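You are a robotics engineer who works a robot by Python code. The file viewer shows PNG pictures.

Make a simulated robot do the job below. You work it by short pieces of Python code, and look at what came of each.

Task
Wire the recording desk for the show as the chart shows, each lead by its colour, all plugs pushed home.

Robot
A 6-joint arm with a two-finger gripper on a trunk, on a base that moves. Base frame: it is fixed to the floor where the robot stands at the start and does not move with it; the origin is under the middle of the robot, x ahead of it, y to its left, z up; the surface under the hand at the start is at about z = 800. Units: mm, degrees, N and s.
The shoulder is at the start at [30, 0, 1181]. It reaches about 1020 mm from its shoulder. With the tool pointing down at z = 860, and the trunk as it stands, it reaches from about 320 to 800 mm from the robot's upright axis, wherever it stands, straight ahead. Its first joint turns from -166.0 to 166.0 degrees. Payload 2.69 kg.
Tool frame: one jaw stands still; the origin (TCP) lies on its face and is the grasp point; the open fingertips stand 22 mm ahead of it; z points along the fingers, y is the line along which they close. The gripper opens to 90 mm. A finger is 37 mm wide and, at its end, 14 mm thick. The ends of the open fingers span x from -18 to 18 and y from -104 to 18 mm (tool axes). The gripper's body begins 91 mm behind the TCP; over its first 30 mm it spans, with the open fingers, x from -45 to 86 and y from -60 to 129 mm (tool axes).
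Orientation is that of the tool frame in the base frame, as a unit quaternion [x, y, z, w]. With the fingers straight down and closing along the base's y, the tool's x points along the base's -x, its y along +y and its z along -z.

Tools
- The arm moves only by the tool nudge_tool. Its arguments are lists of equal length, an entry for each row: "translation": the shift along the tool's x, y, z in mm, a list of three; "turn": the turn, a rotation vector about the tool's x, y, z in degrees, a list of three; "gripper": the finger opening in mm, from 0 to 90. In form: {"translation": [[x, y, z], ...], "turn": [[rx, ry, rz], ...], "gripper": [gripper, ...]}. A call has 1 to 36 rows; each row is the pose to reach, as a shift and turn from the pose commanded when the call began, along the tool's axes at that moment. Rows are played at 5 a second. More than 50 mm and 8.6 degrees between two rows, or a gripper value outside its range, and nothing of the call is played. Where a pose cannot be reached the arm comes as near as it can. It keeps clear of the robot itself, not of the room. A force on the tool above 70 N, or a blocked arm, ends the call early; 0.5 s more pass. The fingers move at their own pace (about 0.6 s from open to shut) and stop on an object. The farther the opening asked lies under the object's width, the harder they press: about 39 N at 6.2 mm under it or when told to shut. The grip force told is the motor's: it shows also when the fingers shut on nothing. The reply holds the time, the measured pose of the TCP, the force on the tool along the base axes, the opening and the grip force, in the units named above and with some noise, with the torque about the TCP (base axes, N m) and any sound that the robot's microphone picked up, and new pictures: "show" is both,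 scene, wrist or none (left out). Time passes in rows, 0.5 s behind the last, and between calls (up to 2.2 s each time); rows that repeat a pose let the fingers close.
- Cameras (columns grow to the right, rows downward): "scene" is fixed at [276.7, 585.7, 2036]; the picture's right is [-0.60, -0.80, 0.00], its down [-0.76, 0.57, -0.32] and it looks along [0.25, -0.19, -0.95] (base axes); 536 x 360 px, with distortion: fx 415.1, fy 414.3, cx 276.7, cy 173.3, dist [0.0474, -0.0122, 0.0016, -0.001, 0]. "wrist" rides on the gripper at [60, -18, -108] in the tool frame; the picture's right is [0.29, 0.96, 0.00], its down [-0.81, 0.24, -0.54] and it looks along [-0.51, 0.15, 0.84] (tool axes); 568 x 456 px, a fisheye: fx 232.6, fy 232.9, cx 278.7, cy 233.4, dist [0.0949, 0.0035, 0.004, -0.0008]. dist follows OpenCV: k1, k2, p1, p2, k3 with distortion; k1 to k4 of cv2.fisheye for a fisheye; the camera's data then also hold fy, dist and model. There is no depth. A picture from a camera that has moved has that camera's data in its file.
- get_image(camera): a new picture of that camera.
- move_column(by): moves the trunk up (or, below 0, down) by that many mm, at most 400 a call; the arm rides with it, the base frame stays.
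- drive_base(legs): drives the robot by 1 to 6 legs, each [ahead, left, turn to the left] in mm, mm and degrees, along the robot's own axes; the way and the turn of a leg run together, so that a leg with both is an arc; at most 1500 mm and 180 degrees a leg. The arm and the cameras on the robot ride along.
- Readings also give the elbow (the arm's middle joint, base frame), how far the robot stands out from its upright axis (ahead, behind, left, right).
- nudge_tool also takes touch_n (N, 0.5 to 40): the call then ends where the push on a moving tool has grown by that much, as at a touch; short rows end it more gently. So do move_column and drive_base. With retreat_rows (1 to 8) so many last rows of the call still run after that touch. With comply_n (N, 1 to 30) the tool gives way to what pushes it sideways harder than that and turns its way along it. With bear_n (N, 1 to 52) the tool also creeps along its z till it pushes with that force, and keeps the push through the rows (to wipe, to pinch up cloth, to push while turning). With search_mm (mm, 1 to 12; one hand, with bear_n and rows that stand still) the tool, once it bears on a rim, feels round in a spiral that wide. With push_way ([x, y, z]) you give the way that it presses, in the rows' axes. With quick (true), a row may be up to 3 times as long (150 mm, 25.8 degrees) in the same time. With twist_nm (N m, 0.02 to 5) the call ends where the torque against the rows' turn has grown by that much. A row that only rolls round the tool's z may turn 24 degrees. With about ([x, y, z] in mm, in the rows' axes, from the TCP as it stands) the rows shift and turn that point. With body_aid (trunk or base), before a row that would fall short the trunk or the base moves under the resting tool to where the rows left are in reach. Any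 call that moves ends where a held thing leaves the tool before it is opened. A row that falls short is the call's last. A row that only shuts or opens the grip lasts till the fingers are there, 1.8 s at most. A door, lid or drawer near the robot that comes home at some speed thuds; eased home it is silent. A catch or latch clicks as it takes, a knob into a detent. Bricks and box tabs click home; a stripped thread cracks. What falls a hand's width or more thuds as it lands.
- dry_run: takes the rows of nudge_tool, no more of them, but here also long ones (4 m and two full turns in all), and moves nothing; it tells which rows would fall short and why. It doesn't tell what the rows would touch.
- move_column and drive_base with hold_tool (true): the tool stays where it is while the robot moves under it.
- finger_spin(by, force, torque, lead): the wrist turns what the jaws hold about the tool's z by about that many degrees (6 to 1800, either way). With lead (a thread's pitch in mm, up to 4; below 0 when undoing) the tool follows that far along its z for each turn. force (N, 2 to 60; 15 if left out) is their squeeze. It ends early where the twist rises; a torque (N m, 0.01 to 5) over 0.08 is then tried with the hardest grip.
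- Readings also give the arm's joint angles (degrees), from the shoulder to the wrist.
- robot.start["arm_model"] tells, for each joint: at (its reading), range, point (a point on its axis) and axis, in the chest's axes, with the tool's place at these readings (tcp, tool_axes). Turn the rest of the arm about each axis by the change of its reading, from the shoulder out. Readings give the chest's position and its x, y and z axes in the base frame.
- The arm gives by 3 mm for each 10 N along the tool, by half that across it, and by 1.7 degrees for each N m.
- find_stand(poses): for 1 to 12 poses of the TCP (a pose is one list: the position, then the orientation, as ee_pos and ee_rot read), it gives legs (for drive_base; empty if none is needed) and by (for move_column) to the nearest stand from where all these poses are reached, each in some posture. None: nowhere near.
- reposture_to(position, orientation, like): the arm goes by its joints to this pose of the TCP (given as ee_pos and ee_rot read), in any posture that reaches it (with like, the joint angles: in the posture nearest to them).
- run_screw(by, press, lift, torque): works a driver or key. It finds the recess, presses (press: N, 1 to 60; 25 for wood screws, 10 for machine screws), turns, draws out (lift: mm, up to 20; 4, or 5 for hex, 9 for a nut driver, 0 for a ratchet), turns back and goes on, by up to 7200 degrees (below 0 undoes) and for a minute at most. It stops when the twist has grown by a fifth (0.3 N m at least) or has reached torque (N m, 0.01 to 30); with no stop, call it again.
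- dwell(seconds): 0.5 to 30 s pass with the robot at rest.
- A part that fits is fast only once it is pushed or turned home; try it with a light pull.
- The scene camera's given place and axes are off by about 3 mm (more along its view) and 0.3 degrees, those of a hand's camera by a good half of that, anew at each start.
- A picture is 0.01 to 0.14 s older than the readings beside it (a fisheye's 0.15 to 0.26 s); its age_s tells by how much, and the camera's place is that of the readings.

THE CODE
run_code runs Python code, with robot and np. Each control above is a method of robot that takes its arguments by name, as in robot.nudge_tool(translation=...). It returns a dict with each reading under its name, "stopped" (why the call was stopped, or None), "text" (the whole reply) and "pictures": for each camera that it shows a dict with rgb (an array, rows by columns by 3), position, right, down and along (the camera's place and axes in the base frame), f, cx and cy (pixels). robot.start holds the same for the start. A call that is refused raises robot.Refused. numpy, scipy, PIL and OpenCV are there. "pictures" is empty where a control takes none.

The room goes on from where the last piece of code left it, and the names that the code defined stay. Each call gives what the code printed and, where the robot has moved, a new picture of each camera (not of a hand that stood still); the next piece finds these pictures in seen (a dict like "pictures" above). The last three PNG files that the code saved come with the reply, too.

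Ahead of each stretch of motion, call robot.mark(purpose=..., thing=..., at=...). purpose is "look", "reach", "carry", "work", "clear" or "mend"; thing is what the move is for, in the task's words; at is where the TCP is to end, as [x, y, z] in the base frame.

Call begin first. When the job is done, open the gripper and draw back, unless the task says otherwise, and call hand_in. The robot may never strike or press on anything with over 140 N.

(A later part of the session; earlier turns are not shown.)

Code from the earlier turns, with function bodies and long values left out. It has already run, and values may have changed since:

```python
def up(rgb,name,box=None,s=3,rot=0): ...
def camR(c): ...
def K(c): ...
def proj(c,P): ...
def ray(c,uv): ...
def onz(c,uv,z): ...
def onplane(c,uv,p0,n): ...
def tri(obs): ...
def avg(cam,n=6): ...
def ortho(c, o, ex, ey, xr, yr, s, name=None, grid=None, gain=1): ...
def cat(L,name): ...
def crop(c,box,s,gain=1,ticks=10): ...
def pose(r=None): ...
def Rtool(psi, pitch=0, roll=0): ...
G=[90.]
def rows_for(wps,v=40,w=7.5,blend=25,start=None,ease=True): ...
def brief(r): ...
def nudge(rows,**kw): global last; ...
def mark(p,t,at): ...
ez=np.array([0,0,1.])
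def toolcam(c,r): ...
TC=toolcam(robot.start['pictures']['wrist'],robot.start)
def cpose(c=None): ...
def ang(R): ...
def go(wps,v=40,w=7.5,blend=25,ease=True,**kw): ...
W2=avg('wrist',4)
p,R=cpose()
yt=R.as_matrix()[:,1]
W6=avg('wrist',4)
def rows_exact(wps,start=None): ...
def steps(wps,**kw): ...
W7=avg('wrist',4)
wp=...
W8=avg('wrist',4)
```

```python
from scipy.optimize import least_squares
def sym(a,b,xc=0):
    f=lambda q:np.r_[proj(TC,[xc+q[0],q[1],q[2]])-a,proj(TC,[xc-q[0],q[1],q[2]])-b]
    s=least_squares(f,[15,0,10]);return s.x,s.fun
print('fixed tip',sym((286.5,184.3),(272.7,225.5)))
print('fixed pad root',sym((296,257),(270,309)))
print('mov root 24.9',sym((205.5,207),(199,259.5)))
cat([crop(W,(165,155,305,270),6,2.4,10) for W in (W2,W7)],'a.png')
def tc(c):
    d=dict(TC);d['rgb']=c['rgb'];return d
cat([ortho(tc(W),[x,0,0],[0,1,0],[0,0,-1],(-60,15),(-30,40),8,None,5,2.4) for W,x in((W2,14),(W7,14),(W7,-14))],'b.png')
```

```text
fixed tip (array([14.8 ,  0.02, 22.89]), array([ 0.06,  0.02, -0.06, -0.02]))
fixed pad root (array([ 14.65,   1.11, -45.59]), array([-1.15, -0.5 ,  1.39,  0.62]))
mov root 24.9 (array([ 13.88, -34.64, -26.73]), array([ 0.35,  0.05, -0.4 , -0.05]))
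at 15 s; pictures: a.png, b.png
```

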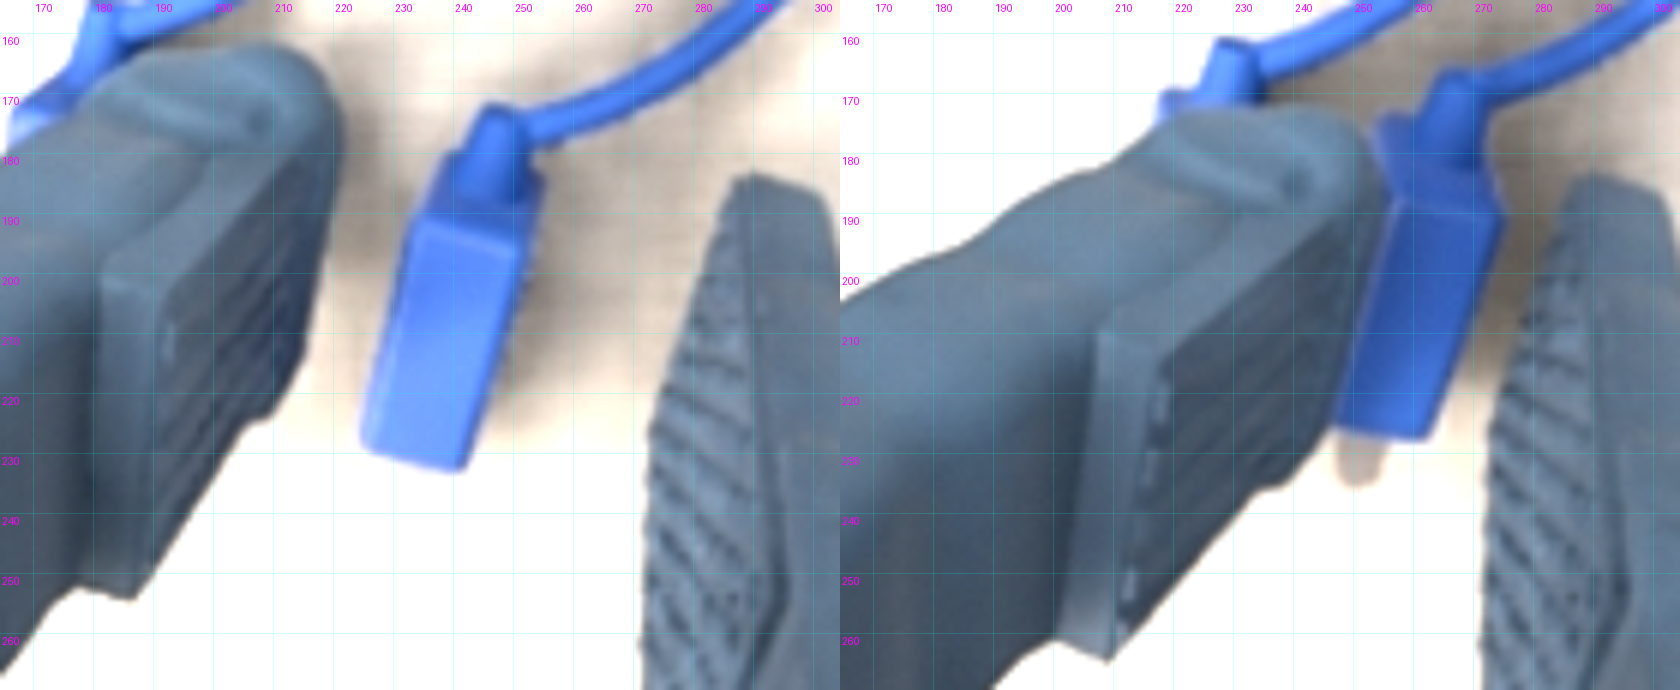

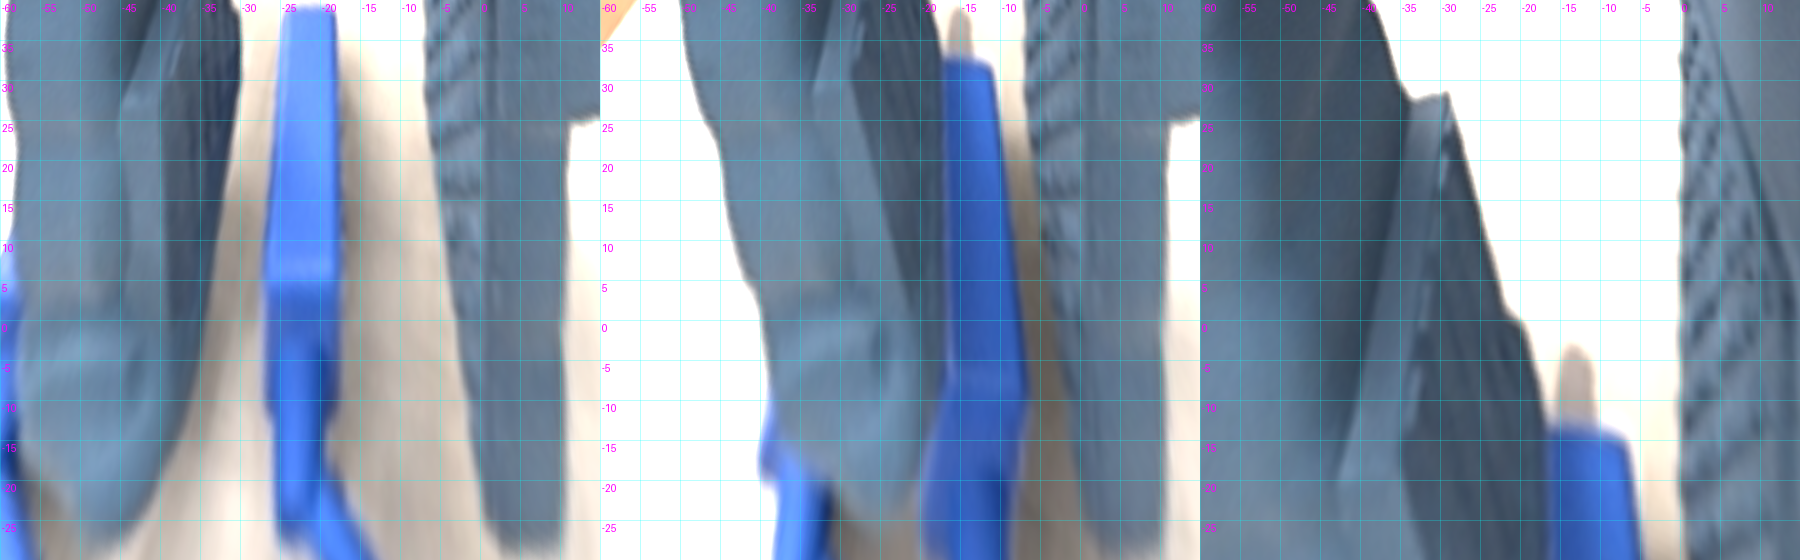

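```python
mark('reach','blue lead plug',[480,-92,826])
steps([([482,-92,826],None,14),([480,-92,826],None,6),([480,-92,826],None,6)])
W9=avg('wrist',3)
mark('carry','blue lead plug',[540,-96,826])
R=Rtool(-94)
steps([([486,-92,830],R,6),([500,-94,832],R,6),([520,-96,832],R,6),([535,-96,830],R,6),([540,-96,826],R,6)])
W10=avg('wrist',3)
mark('reach','blue lead plug (to roll it flat)',[546,-97,845])
steps([([541,-96,826],R,22),([544,-96,828],R,22),([545,-97,837],R,22),([547,-97,845],R,22)])
W11=avg('wrist',4)
cat([crop(W,(180,110,340,270),4,1.6,20) for W in(W9,W10,W11)],'a.png')
ortho(W11,[0,0,820],[0,-1,0],[1,0,0],(30,135),(490,570),9,'b.png',10,1.5)
```

```text
t 16.4 pos [479.6 -92.3 825.8] psi/roll/pitch [-93.08  -0.24   0.09] F [-0.1, -0.2, 0.6] T [-0.04, 0.02, -0.03] open 10.8 gf 33.0 stop None
   > joints allow a turn about the tool's z of: [90.0, -250.0]
   cam-pose [479.4  -91.95 825.55] [-93.17  -0.13   0.31]
t 17.9 pos [540.6 -95.3 825.6] psi/roll/pitch [-93.4   -0.09  -0.24] F [0.2, -0.4, -0.9] T [0.0, -0.04, -0.02] open 10.8 gf 33.2 stop None
   > joints allow a turn about the tool's z of: [90.0, -250.0]
   cam-pose [541.4  -94.96 825.97] [-93.63   0.16  -0.14]
t 19.1 pos [545.8 -98.4 844.1] psi/roll/pitch [-93.97  -0.1   -0.4 ] F [-0.6, 0.6, -1.0] T [0.0, 0.0, -0.02] open 22.0 gf 0.0 stop None
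   > joints allow a turn about the tool's z of: [90.0, -250.0]
   cam-pose [545.65 -98.71 845.13] [-94.18   0.17  -0.18]
at 19 s; pictures: scene, wrist, a.png, b.png
```

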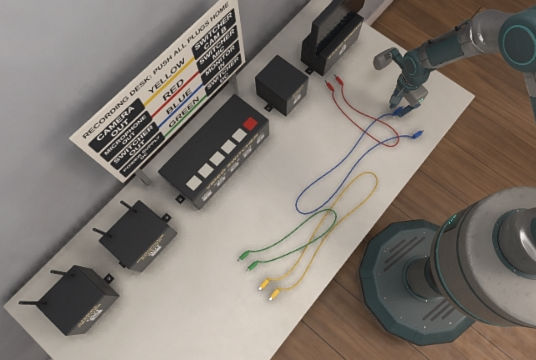

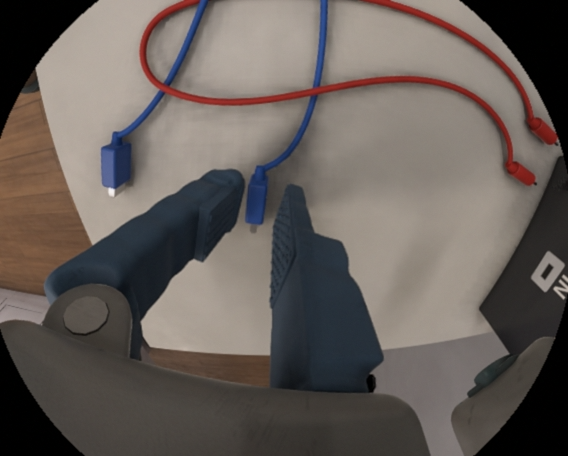

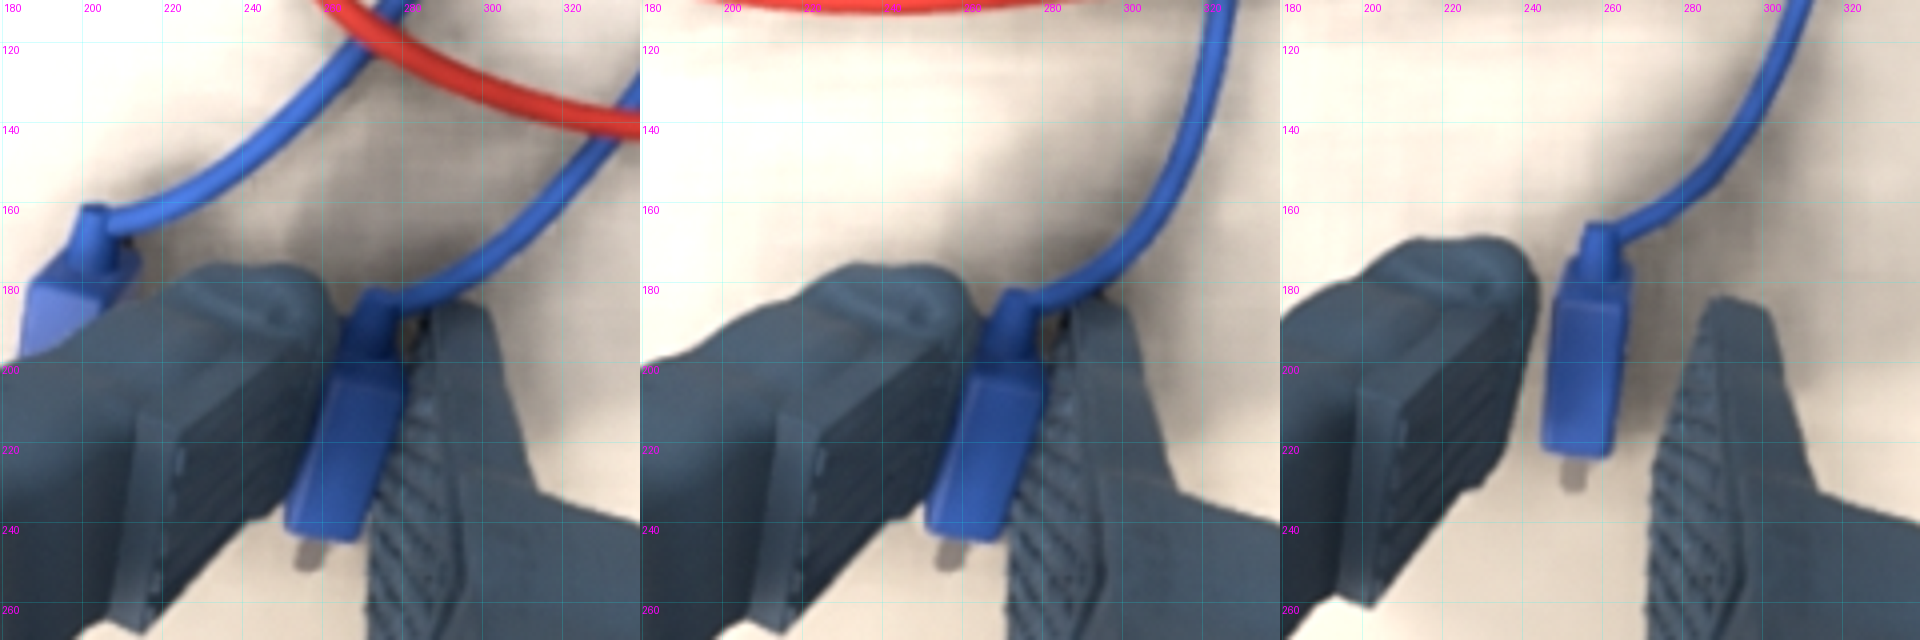

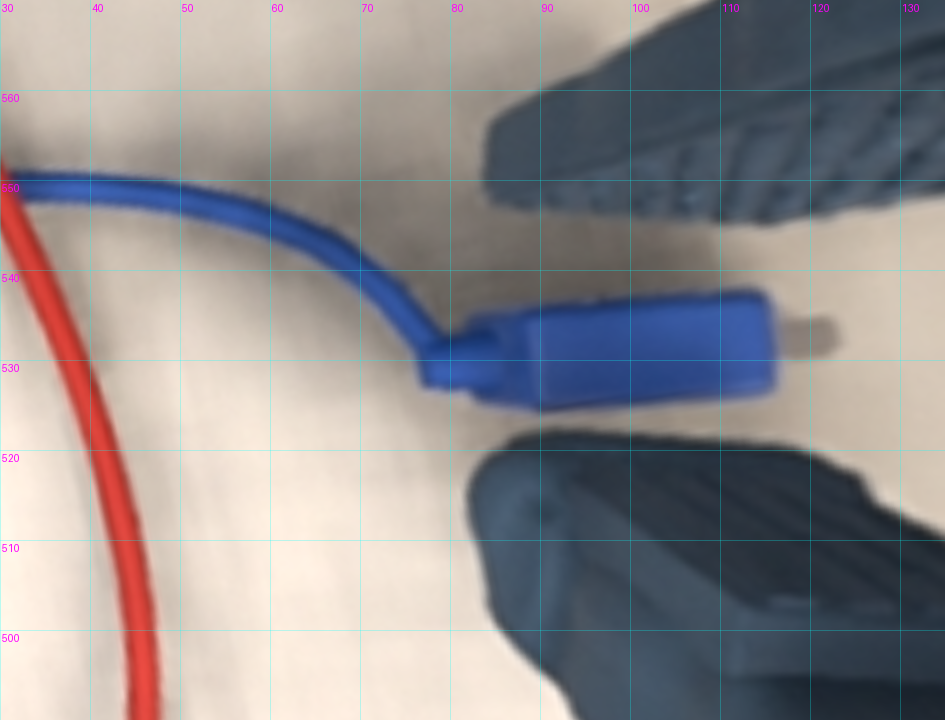

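```python
R=Rtool(-86)
mark('reach','blue lead plug (to roll it flat)',[560,-97,839])
steps([([554,-98,847],Rtool(-89),22),([560,-97,845],R,22),([560,-97,843],R,22),([560,-97,841],R,22),([560,-97,839.5],R,22),([560,-97,838],R,22),([560,-97,836.5],R,22),([560,-97,835],R,22)],touch_n=3)
W12=avg('wrist',3)
cat([crop(W,(180,110,340,270),5,1.6,20) for W in(W12,)],'a.png')
```

```text
t 21.4 pos [561.9 -97.  837.6] psi/roll/pitch [-85.7   -0.73  -0.11] F [-0.3, -0.2, 1.0] T [0.01, 0.01, -0.01] open 22.0 gf 0.0 stop stopped in row 8: the force on the tool changed by as much as was asked; the commanded pose now lies on the row's line, as far along as the tool got
   > joints allow a turn about the tool's z of: [90.0, -250.0]
   > stopped in row 8: the force on the tool changed by as much as was asked; the commanded pose now lies on the row's line, as far along as the tool got
   cam-pose [562.38 -95.18 836.93] [-85.9   -0.45   0.  ]
at 21 s; pictures: scene, wrist, a.png
```

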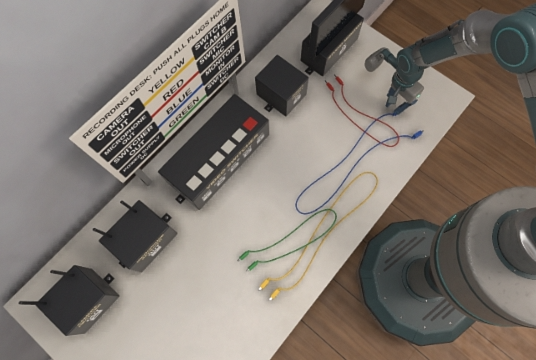

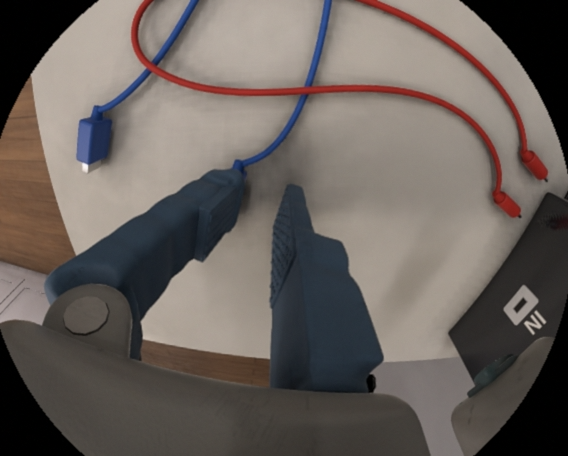

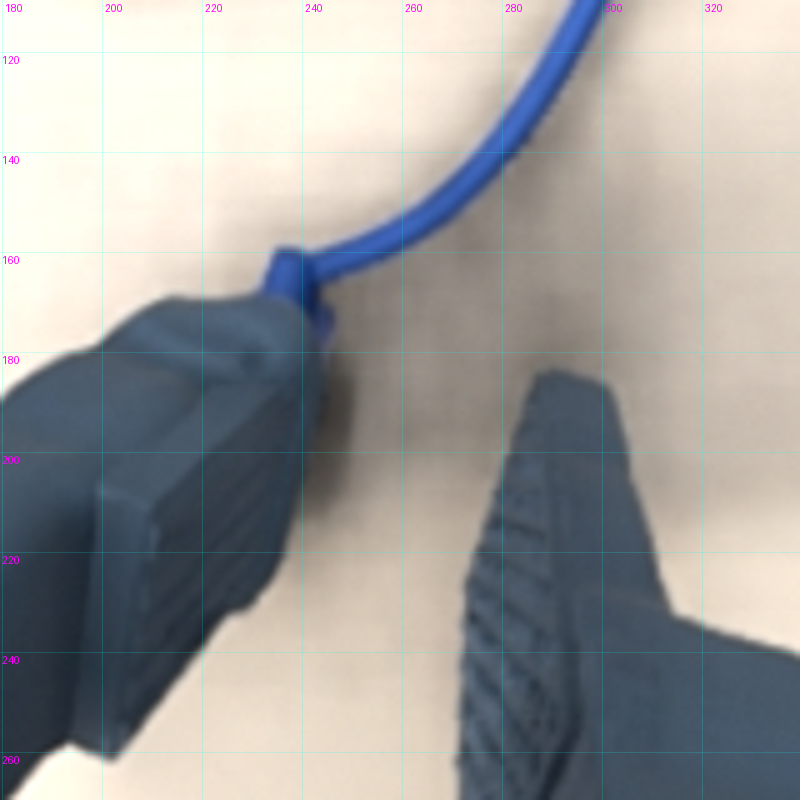

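```python
p,R=cpose();yt=R.as_matrix()[:,1];yt[2]=0
wp=[(p-yt*a-ez*b,None,22) for a,b in((0.5,1.5),(4,1.5),(8,1.5),(12,2),(16,3.5))]
mark('work','blue lead plug (roll it flat)',wp[-1][0])
steps(wp,touch_n=25)
W13=avg('wrist',3)
cat([crop(W,(180,110,340,270),5,1.6,20) for W in(W12,W13)],'a.png')
```

```text
t 22.8 pos [543.1 -97.2 837.7] psi/roll/pitch [-85.7   -0.97  -0.2 ] F [-2.9, -0.6, 8.3] T [-0.06, 0.21, -0.04] open 22.0 gf 0.2 stop None
   > joints allow a turn about the tool's z of: [90.0, -240.0]
   cam-pose [543.67 -96.68 837.2 ] [-85.98  -0.63   0.03]
at 23 s; pictures: scene, wrist, a.png
```

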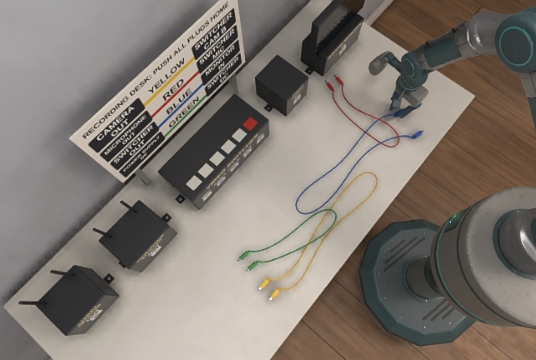

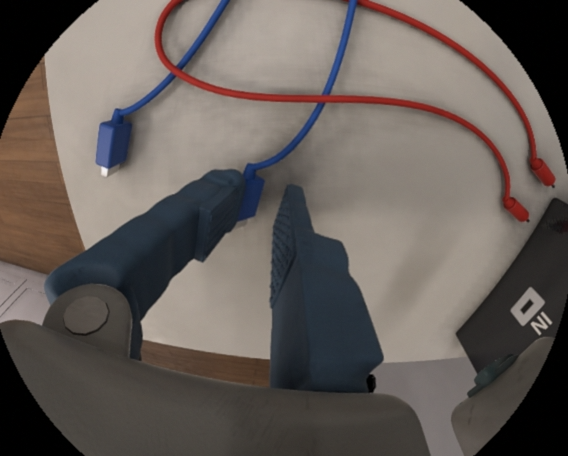

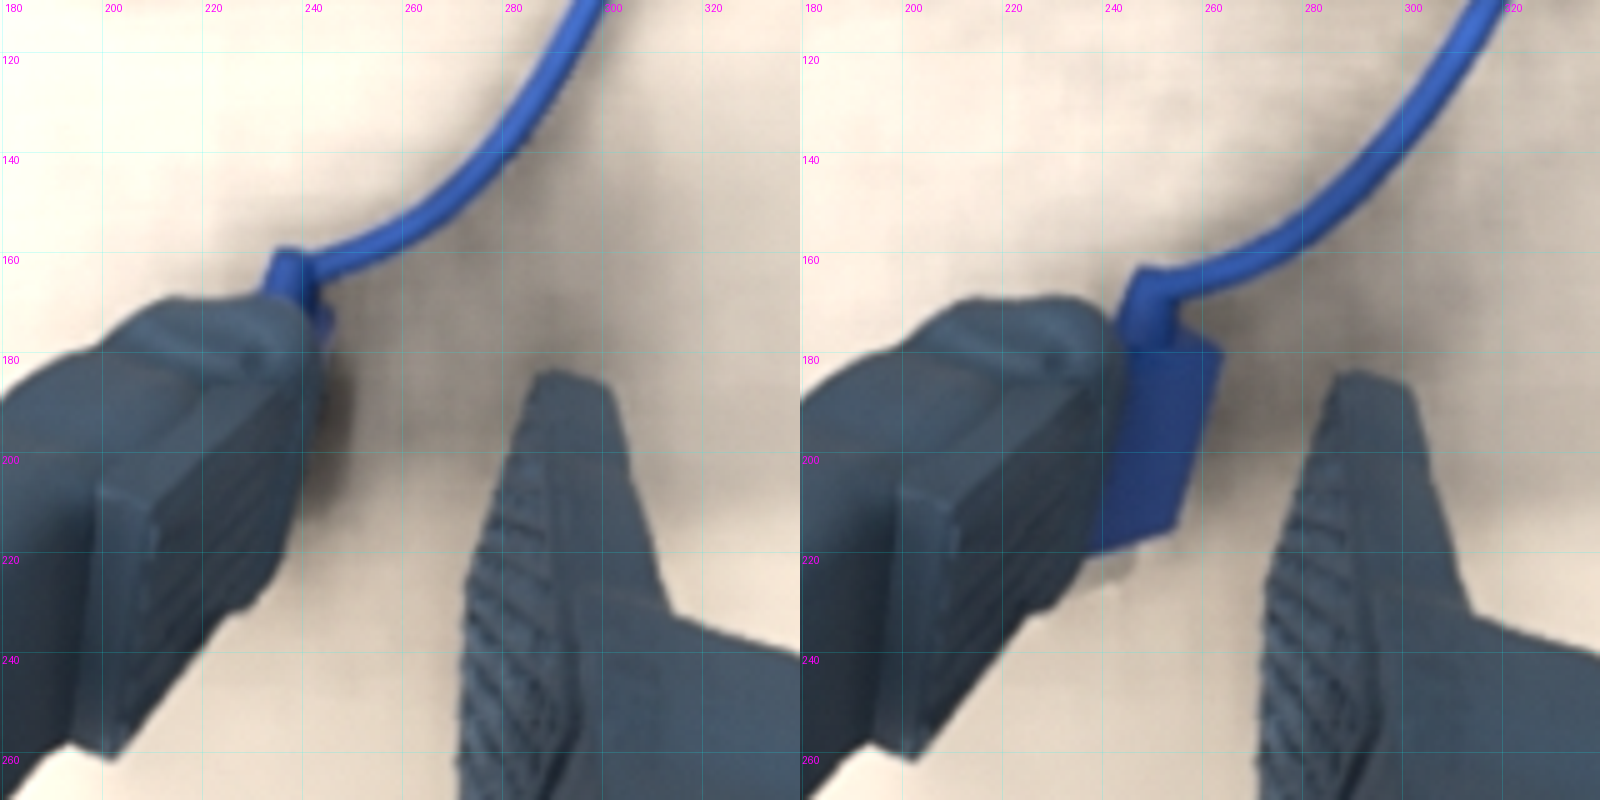

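```python
p,R=cpose();yt=R.as_matrix()[:,1];yt[2]=0
wp=[(p-yt*a-ez*b,None,22) for a,b in((2.5,1.2),(5,3.5),(7,6),(8,8),(8.5,9.5))]
mark('work','blue lead plug (roll it flat)',wp[-1][0])
steps(wp,touch_n=25)
W14=avg('wrist',3)
cat([crop(W,(180,110,340,270),5,1.6,20) for W in(W14,)]+[ortho(W14,[0,0,811],[0,-1,0],[1,0,0],(30,135),(490,570),9,None,10,1.5)],'a.png')
```

```text
t 24.1 pos [536.9 -98.5 823. ] psi/roll/pitch [-85.86  -0.64  -0.19] F [-0.9, -0.5, 0.3] T [0.0, -0.01, 0.01] open 22.0 gf 0.0 stop None
   > joints allow a turn about the tool's z of: [90.0, -240.0]
   cam-pose [536.97 -98.15 823.79] [-85.94  -0.49  -0.02]
at 24 s; pictures: scene, wrist, a.png
```

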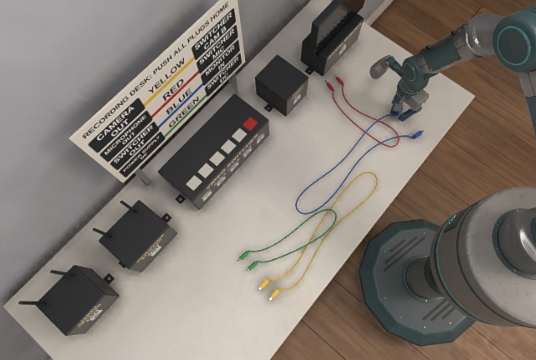

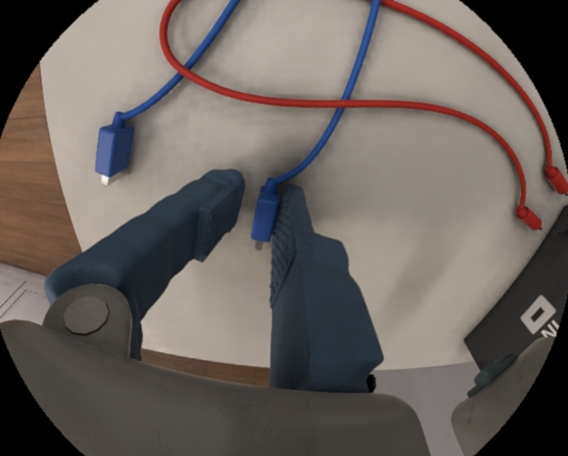

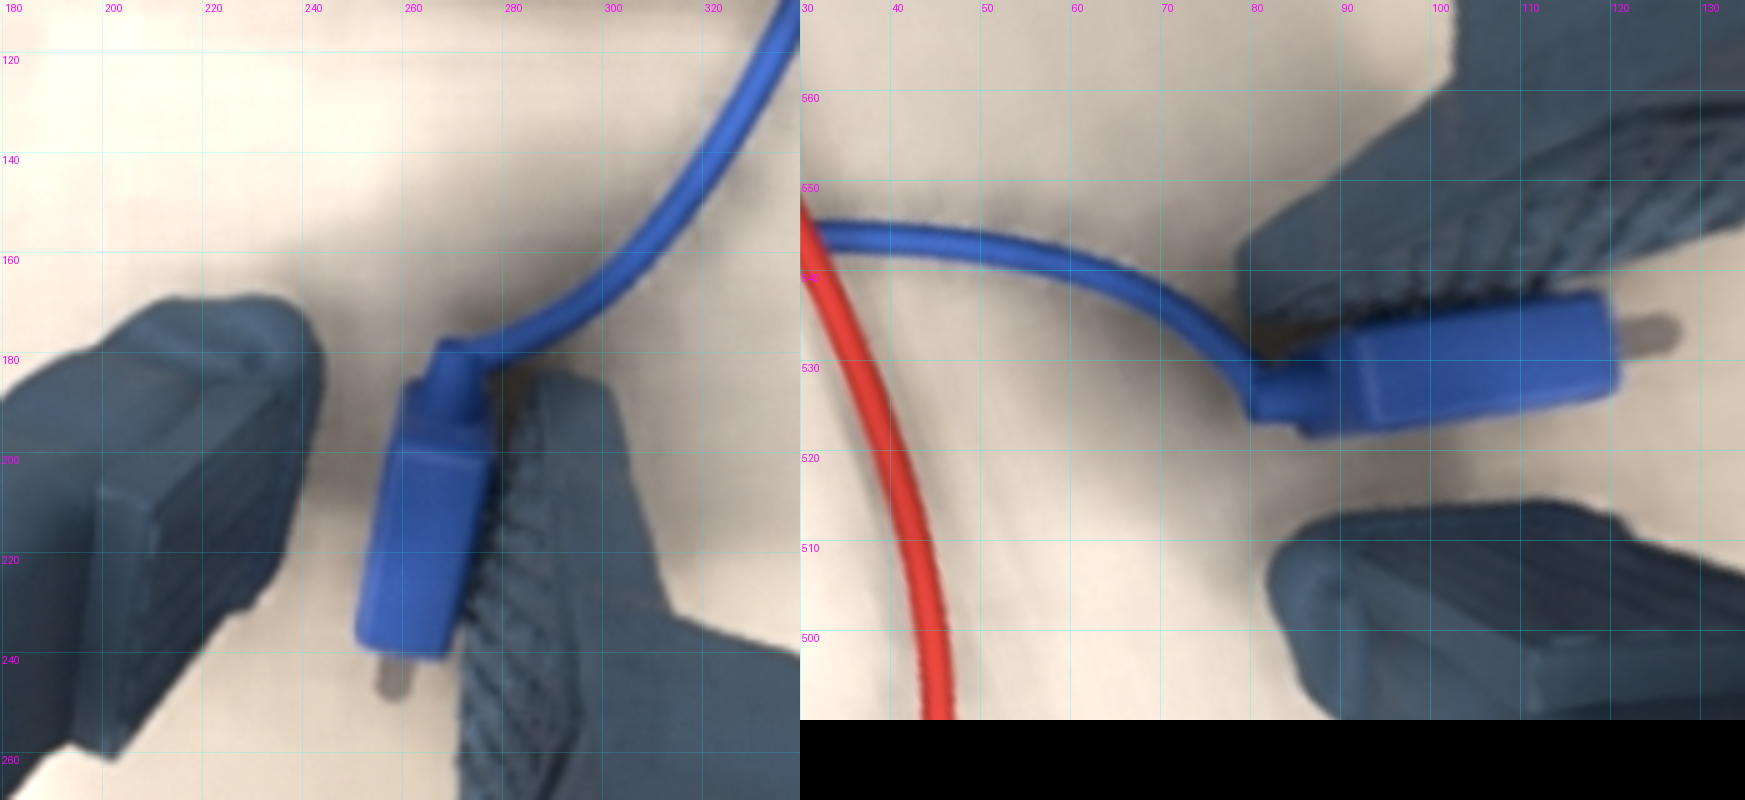

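```python
p,R=cpose();yt=R.as_matrix()[:,1];yt[2]=0
mark('mend','blue lead plug (roll it flat)',p+yt*3-ez*3)
r=steps([(p+yt*min(3,1.5*k)-ez*k*1.2,None,22) for k in range(1,7)],touch_n=3)
p,R=cpose()
mark('mend','blue lead plug (roll it flat)',[p[0]+4,p[1]-1,842])
steps([(p+yt*1+ez*8,Rtool(-85,0,-3),22),([p[0]+2,p[1]-1,839],Rtool(-84,0,-7),22),([p[0]+4,p[1]-1,842],Rtool(-83,0,-10),18)])
W15=avg('wrist',4)
cat([crop(W15,(180,110,340,270),5,1.6,20),ortho(W15,[0,0,820],[0,-1,0],[1,0,0],(30,135),(490,570),9,None,10,1.5)],'a.png')
```

```text
t 25.4 pos [539.4 -97.5 821.4] psi/roll/pitch [-85.86  -0.64  -0.19] F [-0.1, 0.6, 0.2] T [-0.01, -0.03, -0.01] open 22.0 gf 0.1 stop stopped in row 4: the force on the tool changed by as much as was asked; the commanded pose now lies on the row's line, as far along as the tool got
   > joints allow a turn about the tool's z of: [90.0, -240.0]
   > stopped in row 4: the force on the tool changed by as much as was asked; the commanded pose now lies on the row's line, as far along as the tool got
   cam-pose [540.06 -98.88 823.16] [-85.94  -0.33   0.  ]
t 26.5 pos [542.9 -99.5 841.4] psi/roll/pitch [-82.83  -9.91  -0.13] F [-0.2, -0.4, 0.6] T [-0.01, -0.01, -0.01] open 18.0 gf 0.0 stop None
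   > joints allow a turn about the tool's z of: [90.0, -250.0]
   cam-pose [543.38 -98.78 843.22] [-82.93  -9.94  -0.12]
at 27 s; pictures: scene, wrist, a.png
```

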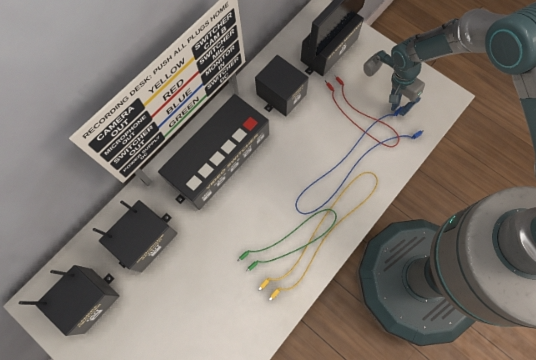

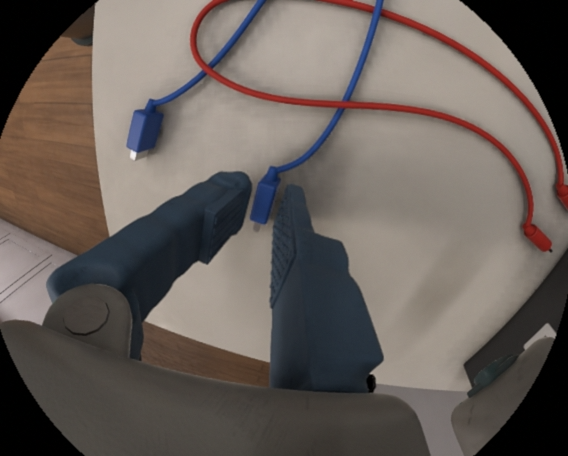

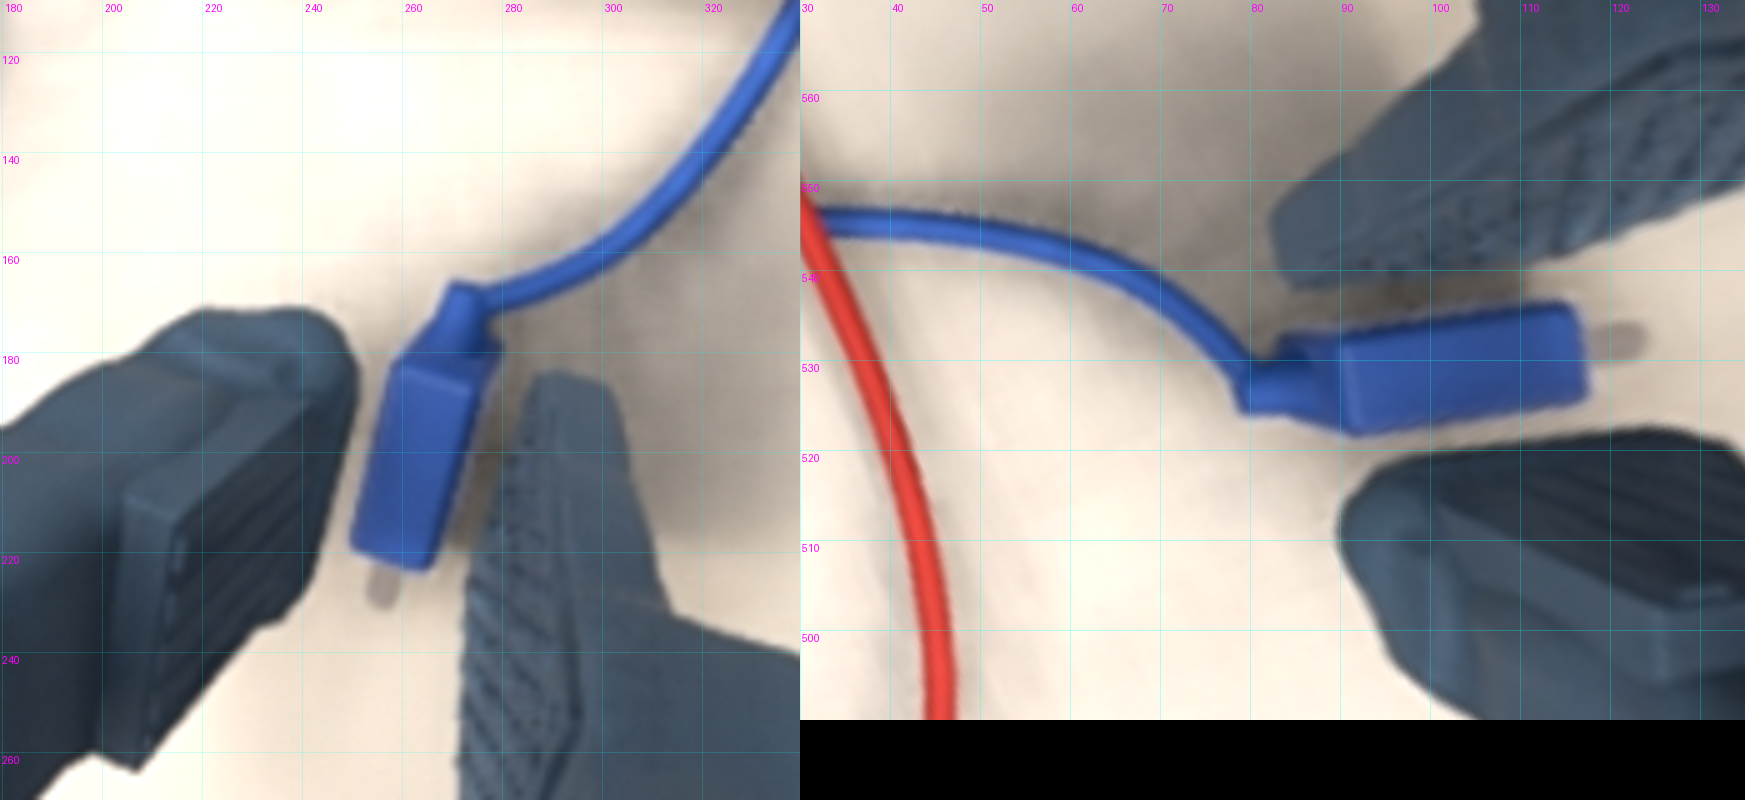

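```python
ZD=800.3
def hd(psi): return np.array([np.cos(np.radians(psi)),np.sin(np.radians(psi)),0]),np.array([-np.sin(np.radians(psi)),np.cos(np.radians(psi)),0])
CT=np.array([0,-27.5,8.])
def rollpose(cen,psi,rho,h,a):
    f,lf=hd(psi); piv=np.array([cen[0],cen[1],ZD])-5.5*lf-6.5*f
    R=Rtool(psi,0,-a); return piv-lf*rho+ez*h-R.apply(CT),R
def rollstate(cen,psi):
    f,lf=hd(psi); piv=np.array([cen[0],cen[1],ZD])-5.5*lf-6.5*f
    p,R=cpose();d=p+R.apply(CT)-piv;print('   nose rho,h,along',np.array([-d@lf,d[2],d@f]),'fixed tip h',(p+R.apply([0,10,22]))[2]-ZD);return -d@lf,d[2]
cen,psi=(529.2,-103.5),-81.5
wp=[rollpose(cen,psi,*a)+(18,) for a in((5,35,14),(-1,32,18),(-1,30.5,18),(-1,29,18),(-1,27.8,18),(-1,26.6,18),(-1,25.4,18),(-1,24.2,18))]
mark('mend','blue lead plug (roll it flat)',wp[4][0])
steps(wp,touch_n=3);rollstate(cen,psi)
W16=avg('wrist',4)
cat([crop(W16,(180,110,340,270),5,1.6,20),ortho(W16,[0,0,820],[0,-1,0],[1,0,0],(30,135),(490,570),9,None,10,1.5)],'a.png')
```

```text
t 28.4 pos [550.8 -92.6 826.6] psi/roll/pitch [-81.46 -18.21   0.03] F [-0.9, -0.8, 1.2] T [0.0, 0.02, 0.0] open 18.0 gf 0.1 stop stopped in row 6: the force on the tool changed by as much as was asked; the commanded pose now lies on the row's line, as far along as the tool got
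   > joints allow a turn about the tool's z of: [90.0, -250.0]
   > stopped in row 6: the force on the tool changed by as much as was asked; the commanded pose now lies on the row's line, as far along as the tool got
   cam-pose [551.07 -92.51 828.15] [-81.62 -17.94   0.14]
   nose rho,h,along [-0.13 28.71 -1.18] fixed tip h 3.8437029939300373
at 28 s; pictures: scene, wrist, a.png
```

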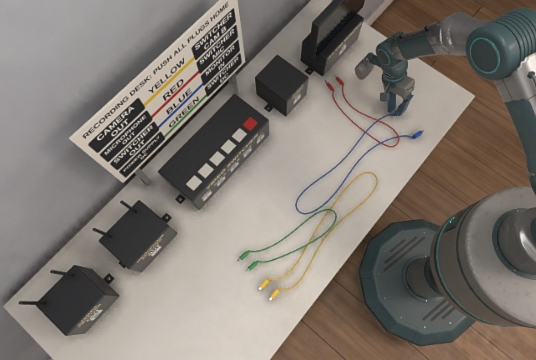

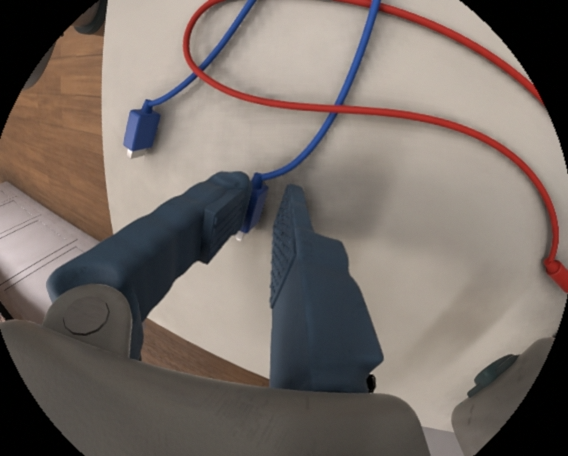

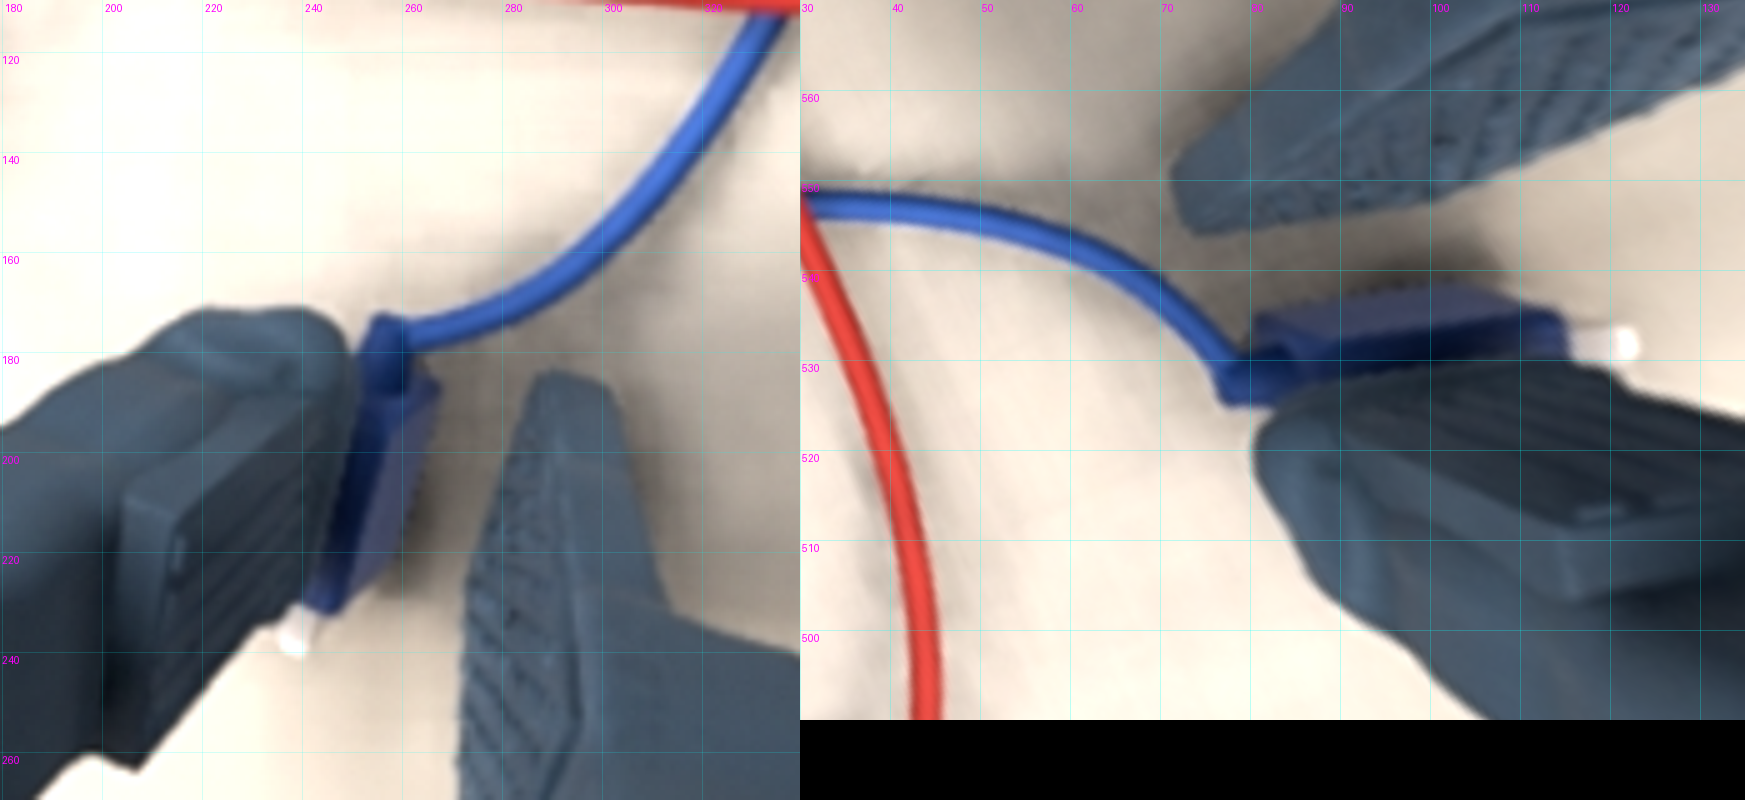

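```python
wp=[rollpose(cen,psi,*a)+(18,) for a in((0,27.5,18),(3.5,27.2,18),(7,26.6,17.5),(10.5,25.8,16.3),(14,24.5,14.3))]
mark('mend','blue lead plug (roll it flat)',wp[-1][0])
steps(wp,touch_n=25);rollstate(cen,psi)
W17=avg('wrist',4)
cat([crop(W17,(200,140,320,260),7,1.6,20),ortho(W17,[0,0,812],[0,-1,0],[1,0,0],(30,135),(490,570),9,None,10,1.5)],'a.png')
```

```text
t 29.8 pos [537.1 -96.9 826.6] psi/roll/pitch [-81.68 -14.34   0.1 ] F [-1.6, 1.2, 4.0] T [0.01, 0.07, -0.01] open 18.3 gf 1.6 stop None
   > joints allow a turn about the tool's z of: [90.0, -250.0]
   cam-pose [537.81 -97.4  828.16] [-81.76 -14.12   0.16]
   nose rho,h,along [13.7  26.8   1.63] fixed tip h 4.080747274647592
at 30 s; pictures: scene, wrist, a.png
```

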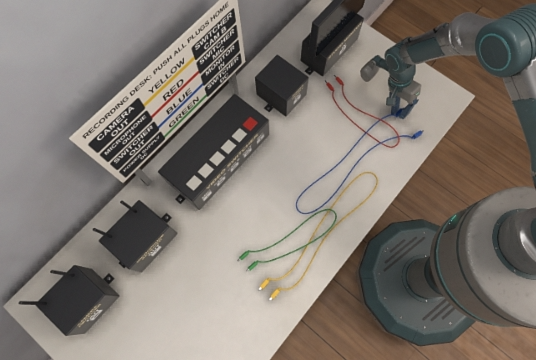

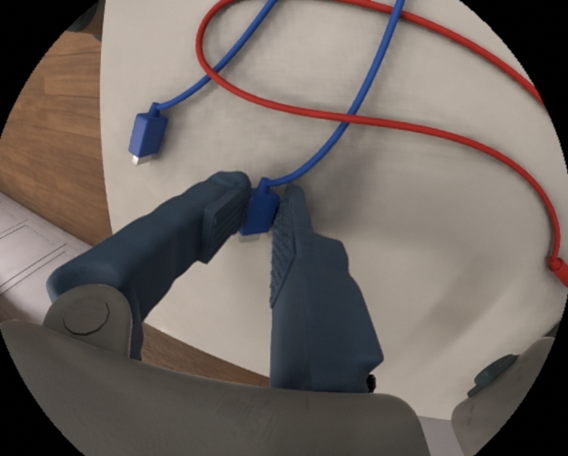

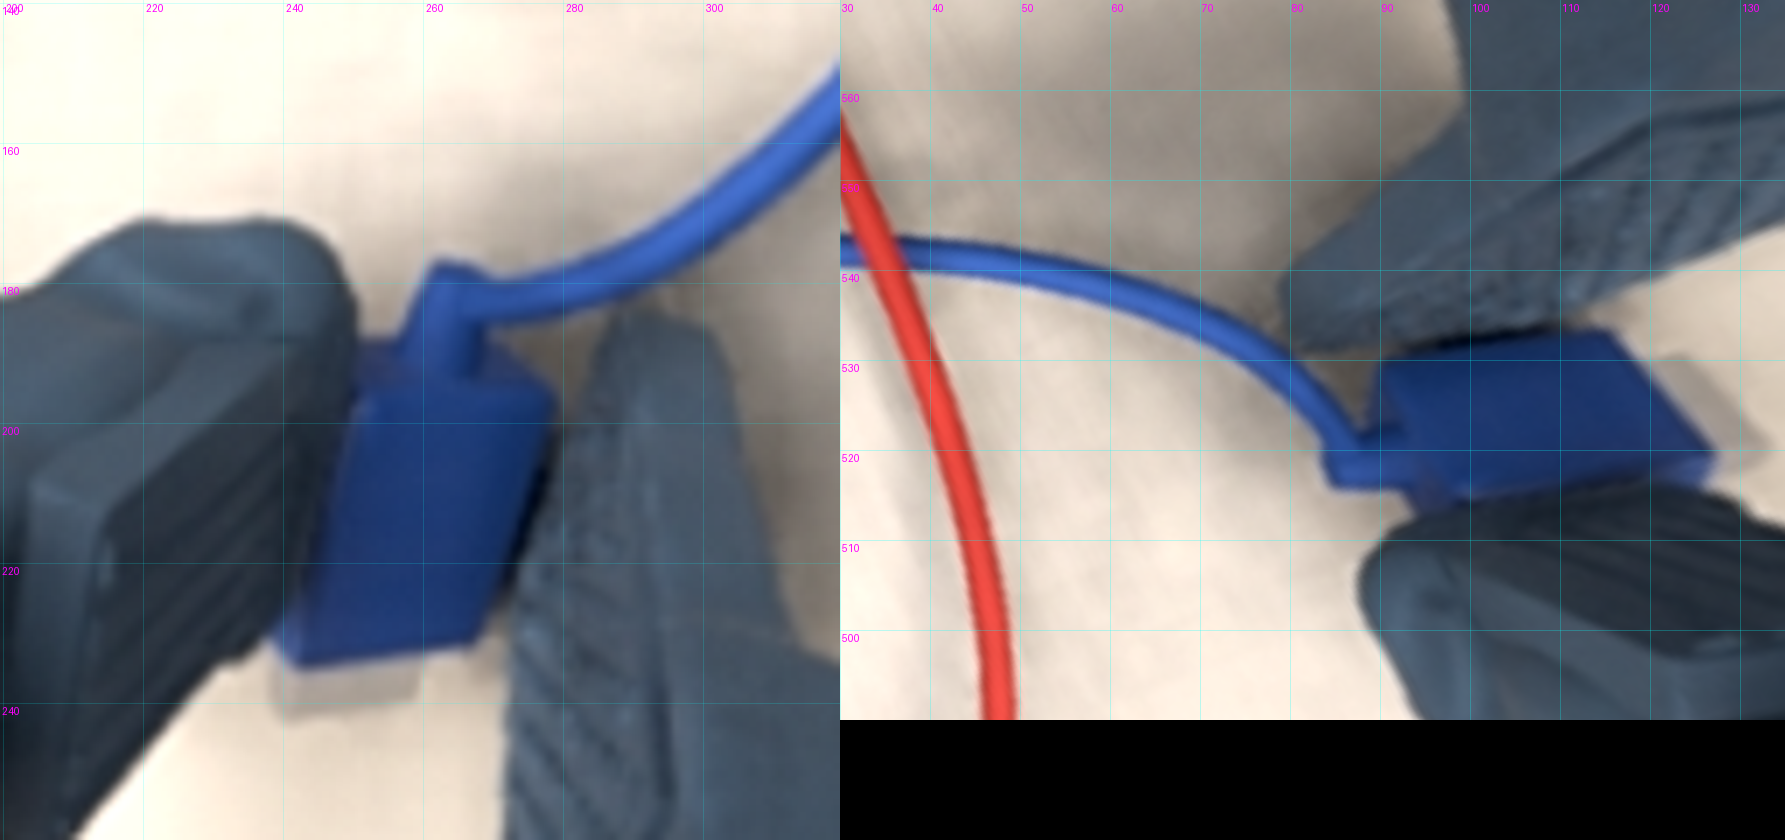

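```python
wp=[rollpose(cen,psi,*a)+(18,) for a in((16,25.6,12.6),(17.8,24,10.3),(19,22.3,7.8),(19.7,20.5,5.3))]
mark('mend','blue lead plug (roll it flat)',wp[-1][0])
steps(wp,touch_n=30);rollstate(cen,psi)
W18=avg('wrist',4)
cat([crop(W18,(200,140,320,260),7,1.6,20),ortho(W18,[0,0,812],[0,-1,0],[1,0,0],(30,135),(490,570),9,None,10,1.5)],'a.png')
```

```text
t 31.2 pos [530.1 -96.6 827. ] psi/roll/pitch [-81.05  -6.08  -0.23] F [-0.3, -2.6, 8.9] T [-0.05, 0.09, 0.0] open 19.1 gf 7.1 stop None
   > joints allow a turn about the tool's z of: [100.0, -240.0]
   cam-pose [531.07 -97.09 827.1 ] [-81.3   -5.88  -0.06]
   nose rho,h,along [19.88 21.66  0.53] fixed tip h 3.8925804121066676
at 31 s; pictures: scene, wrist, a.png
```

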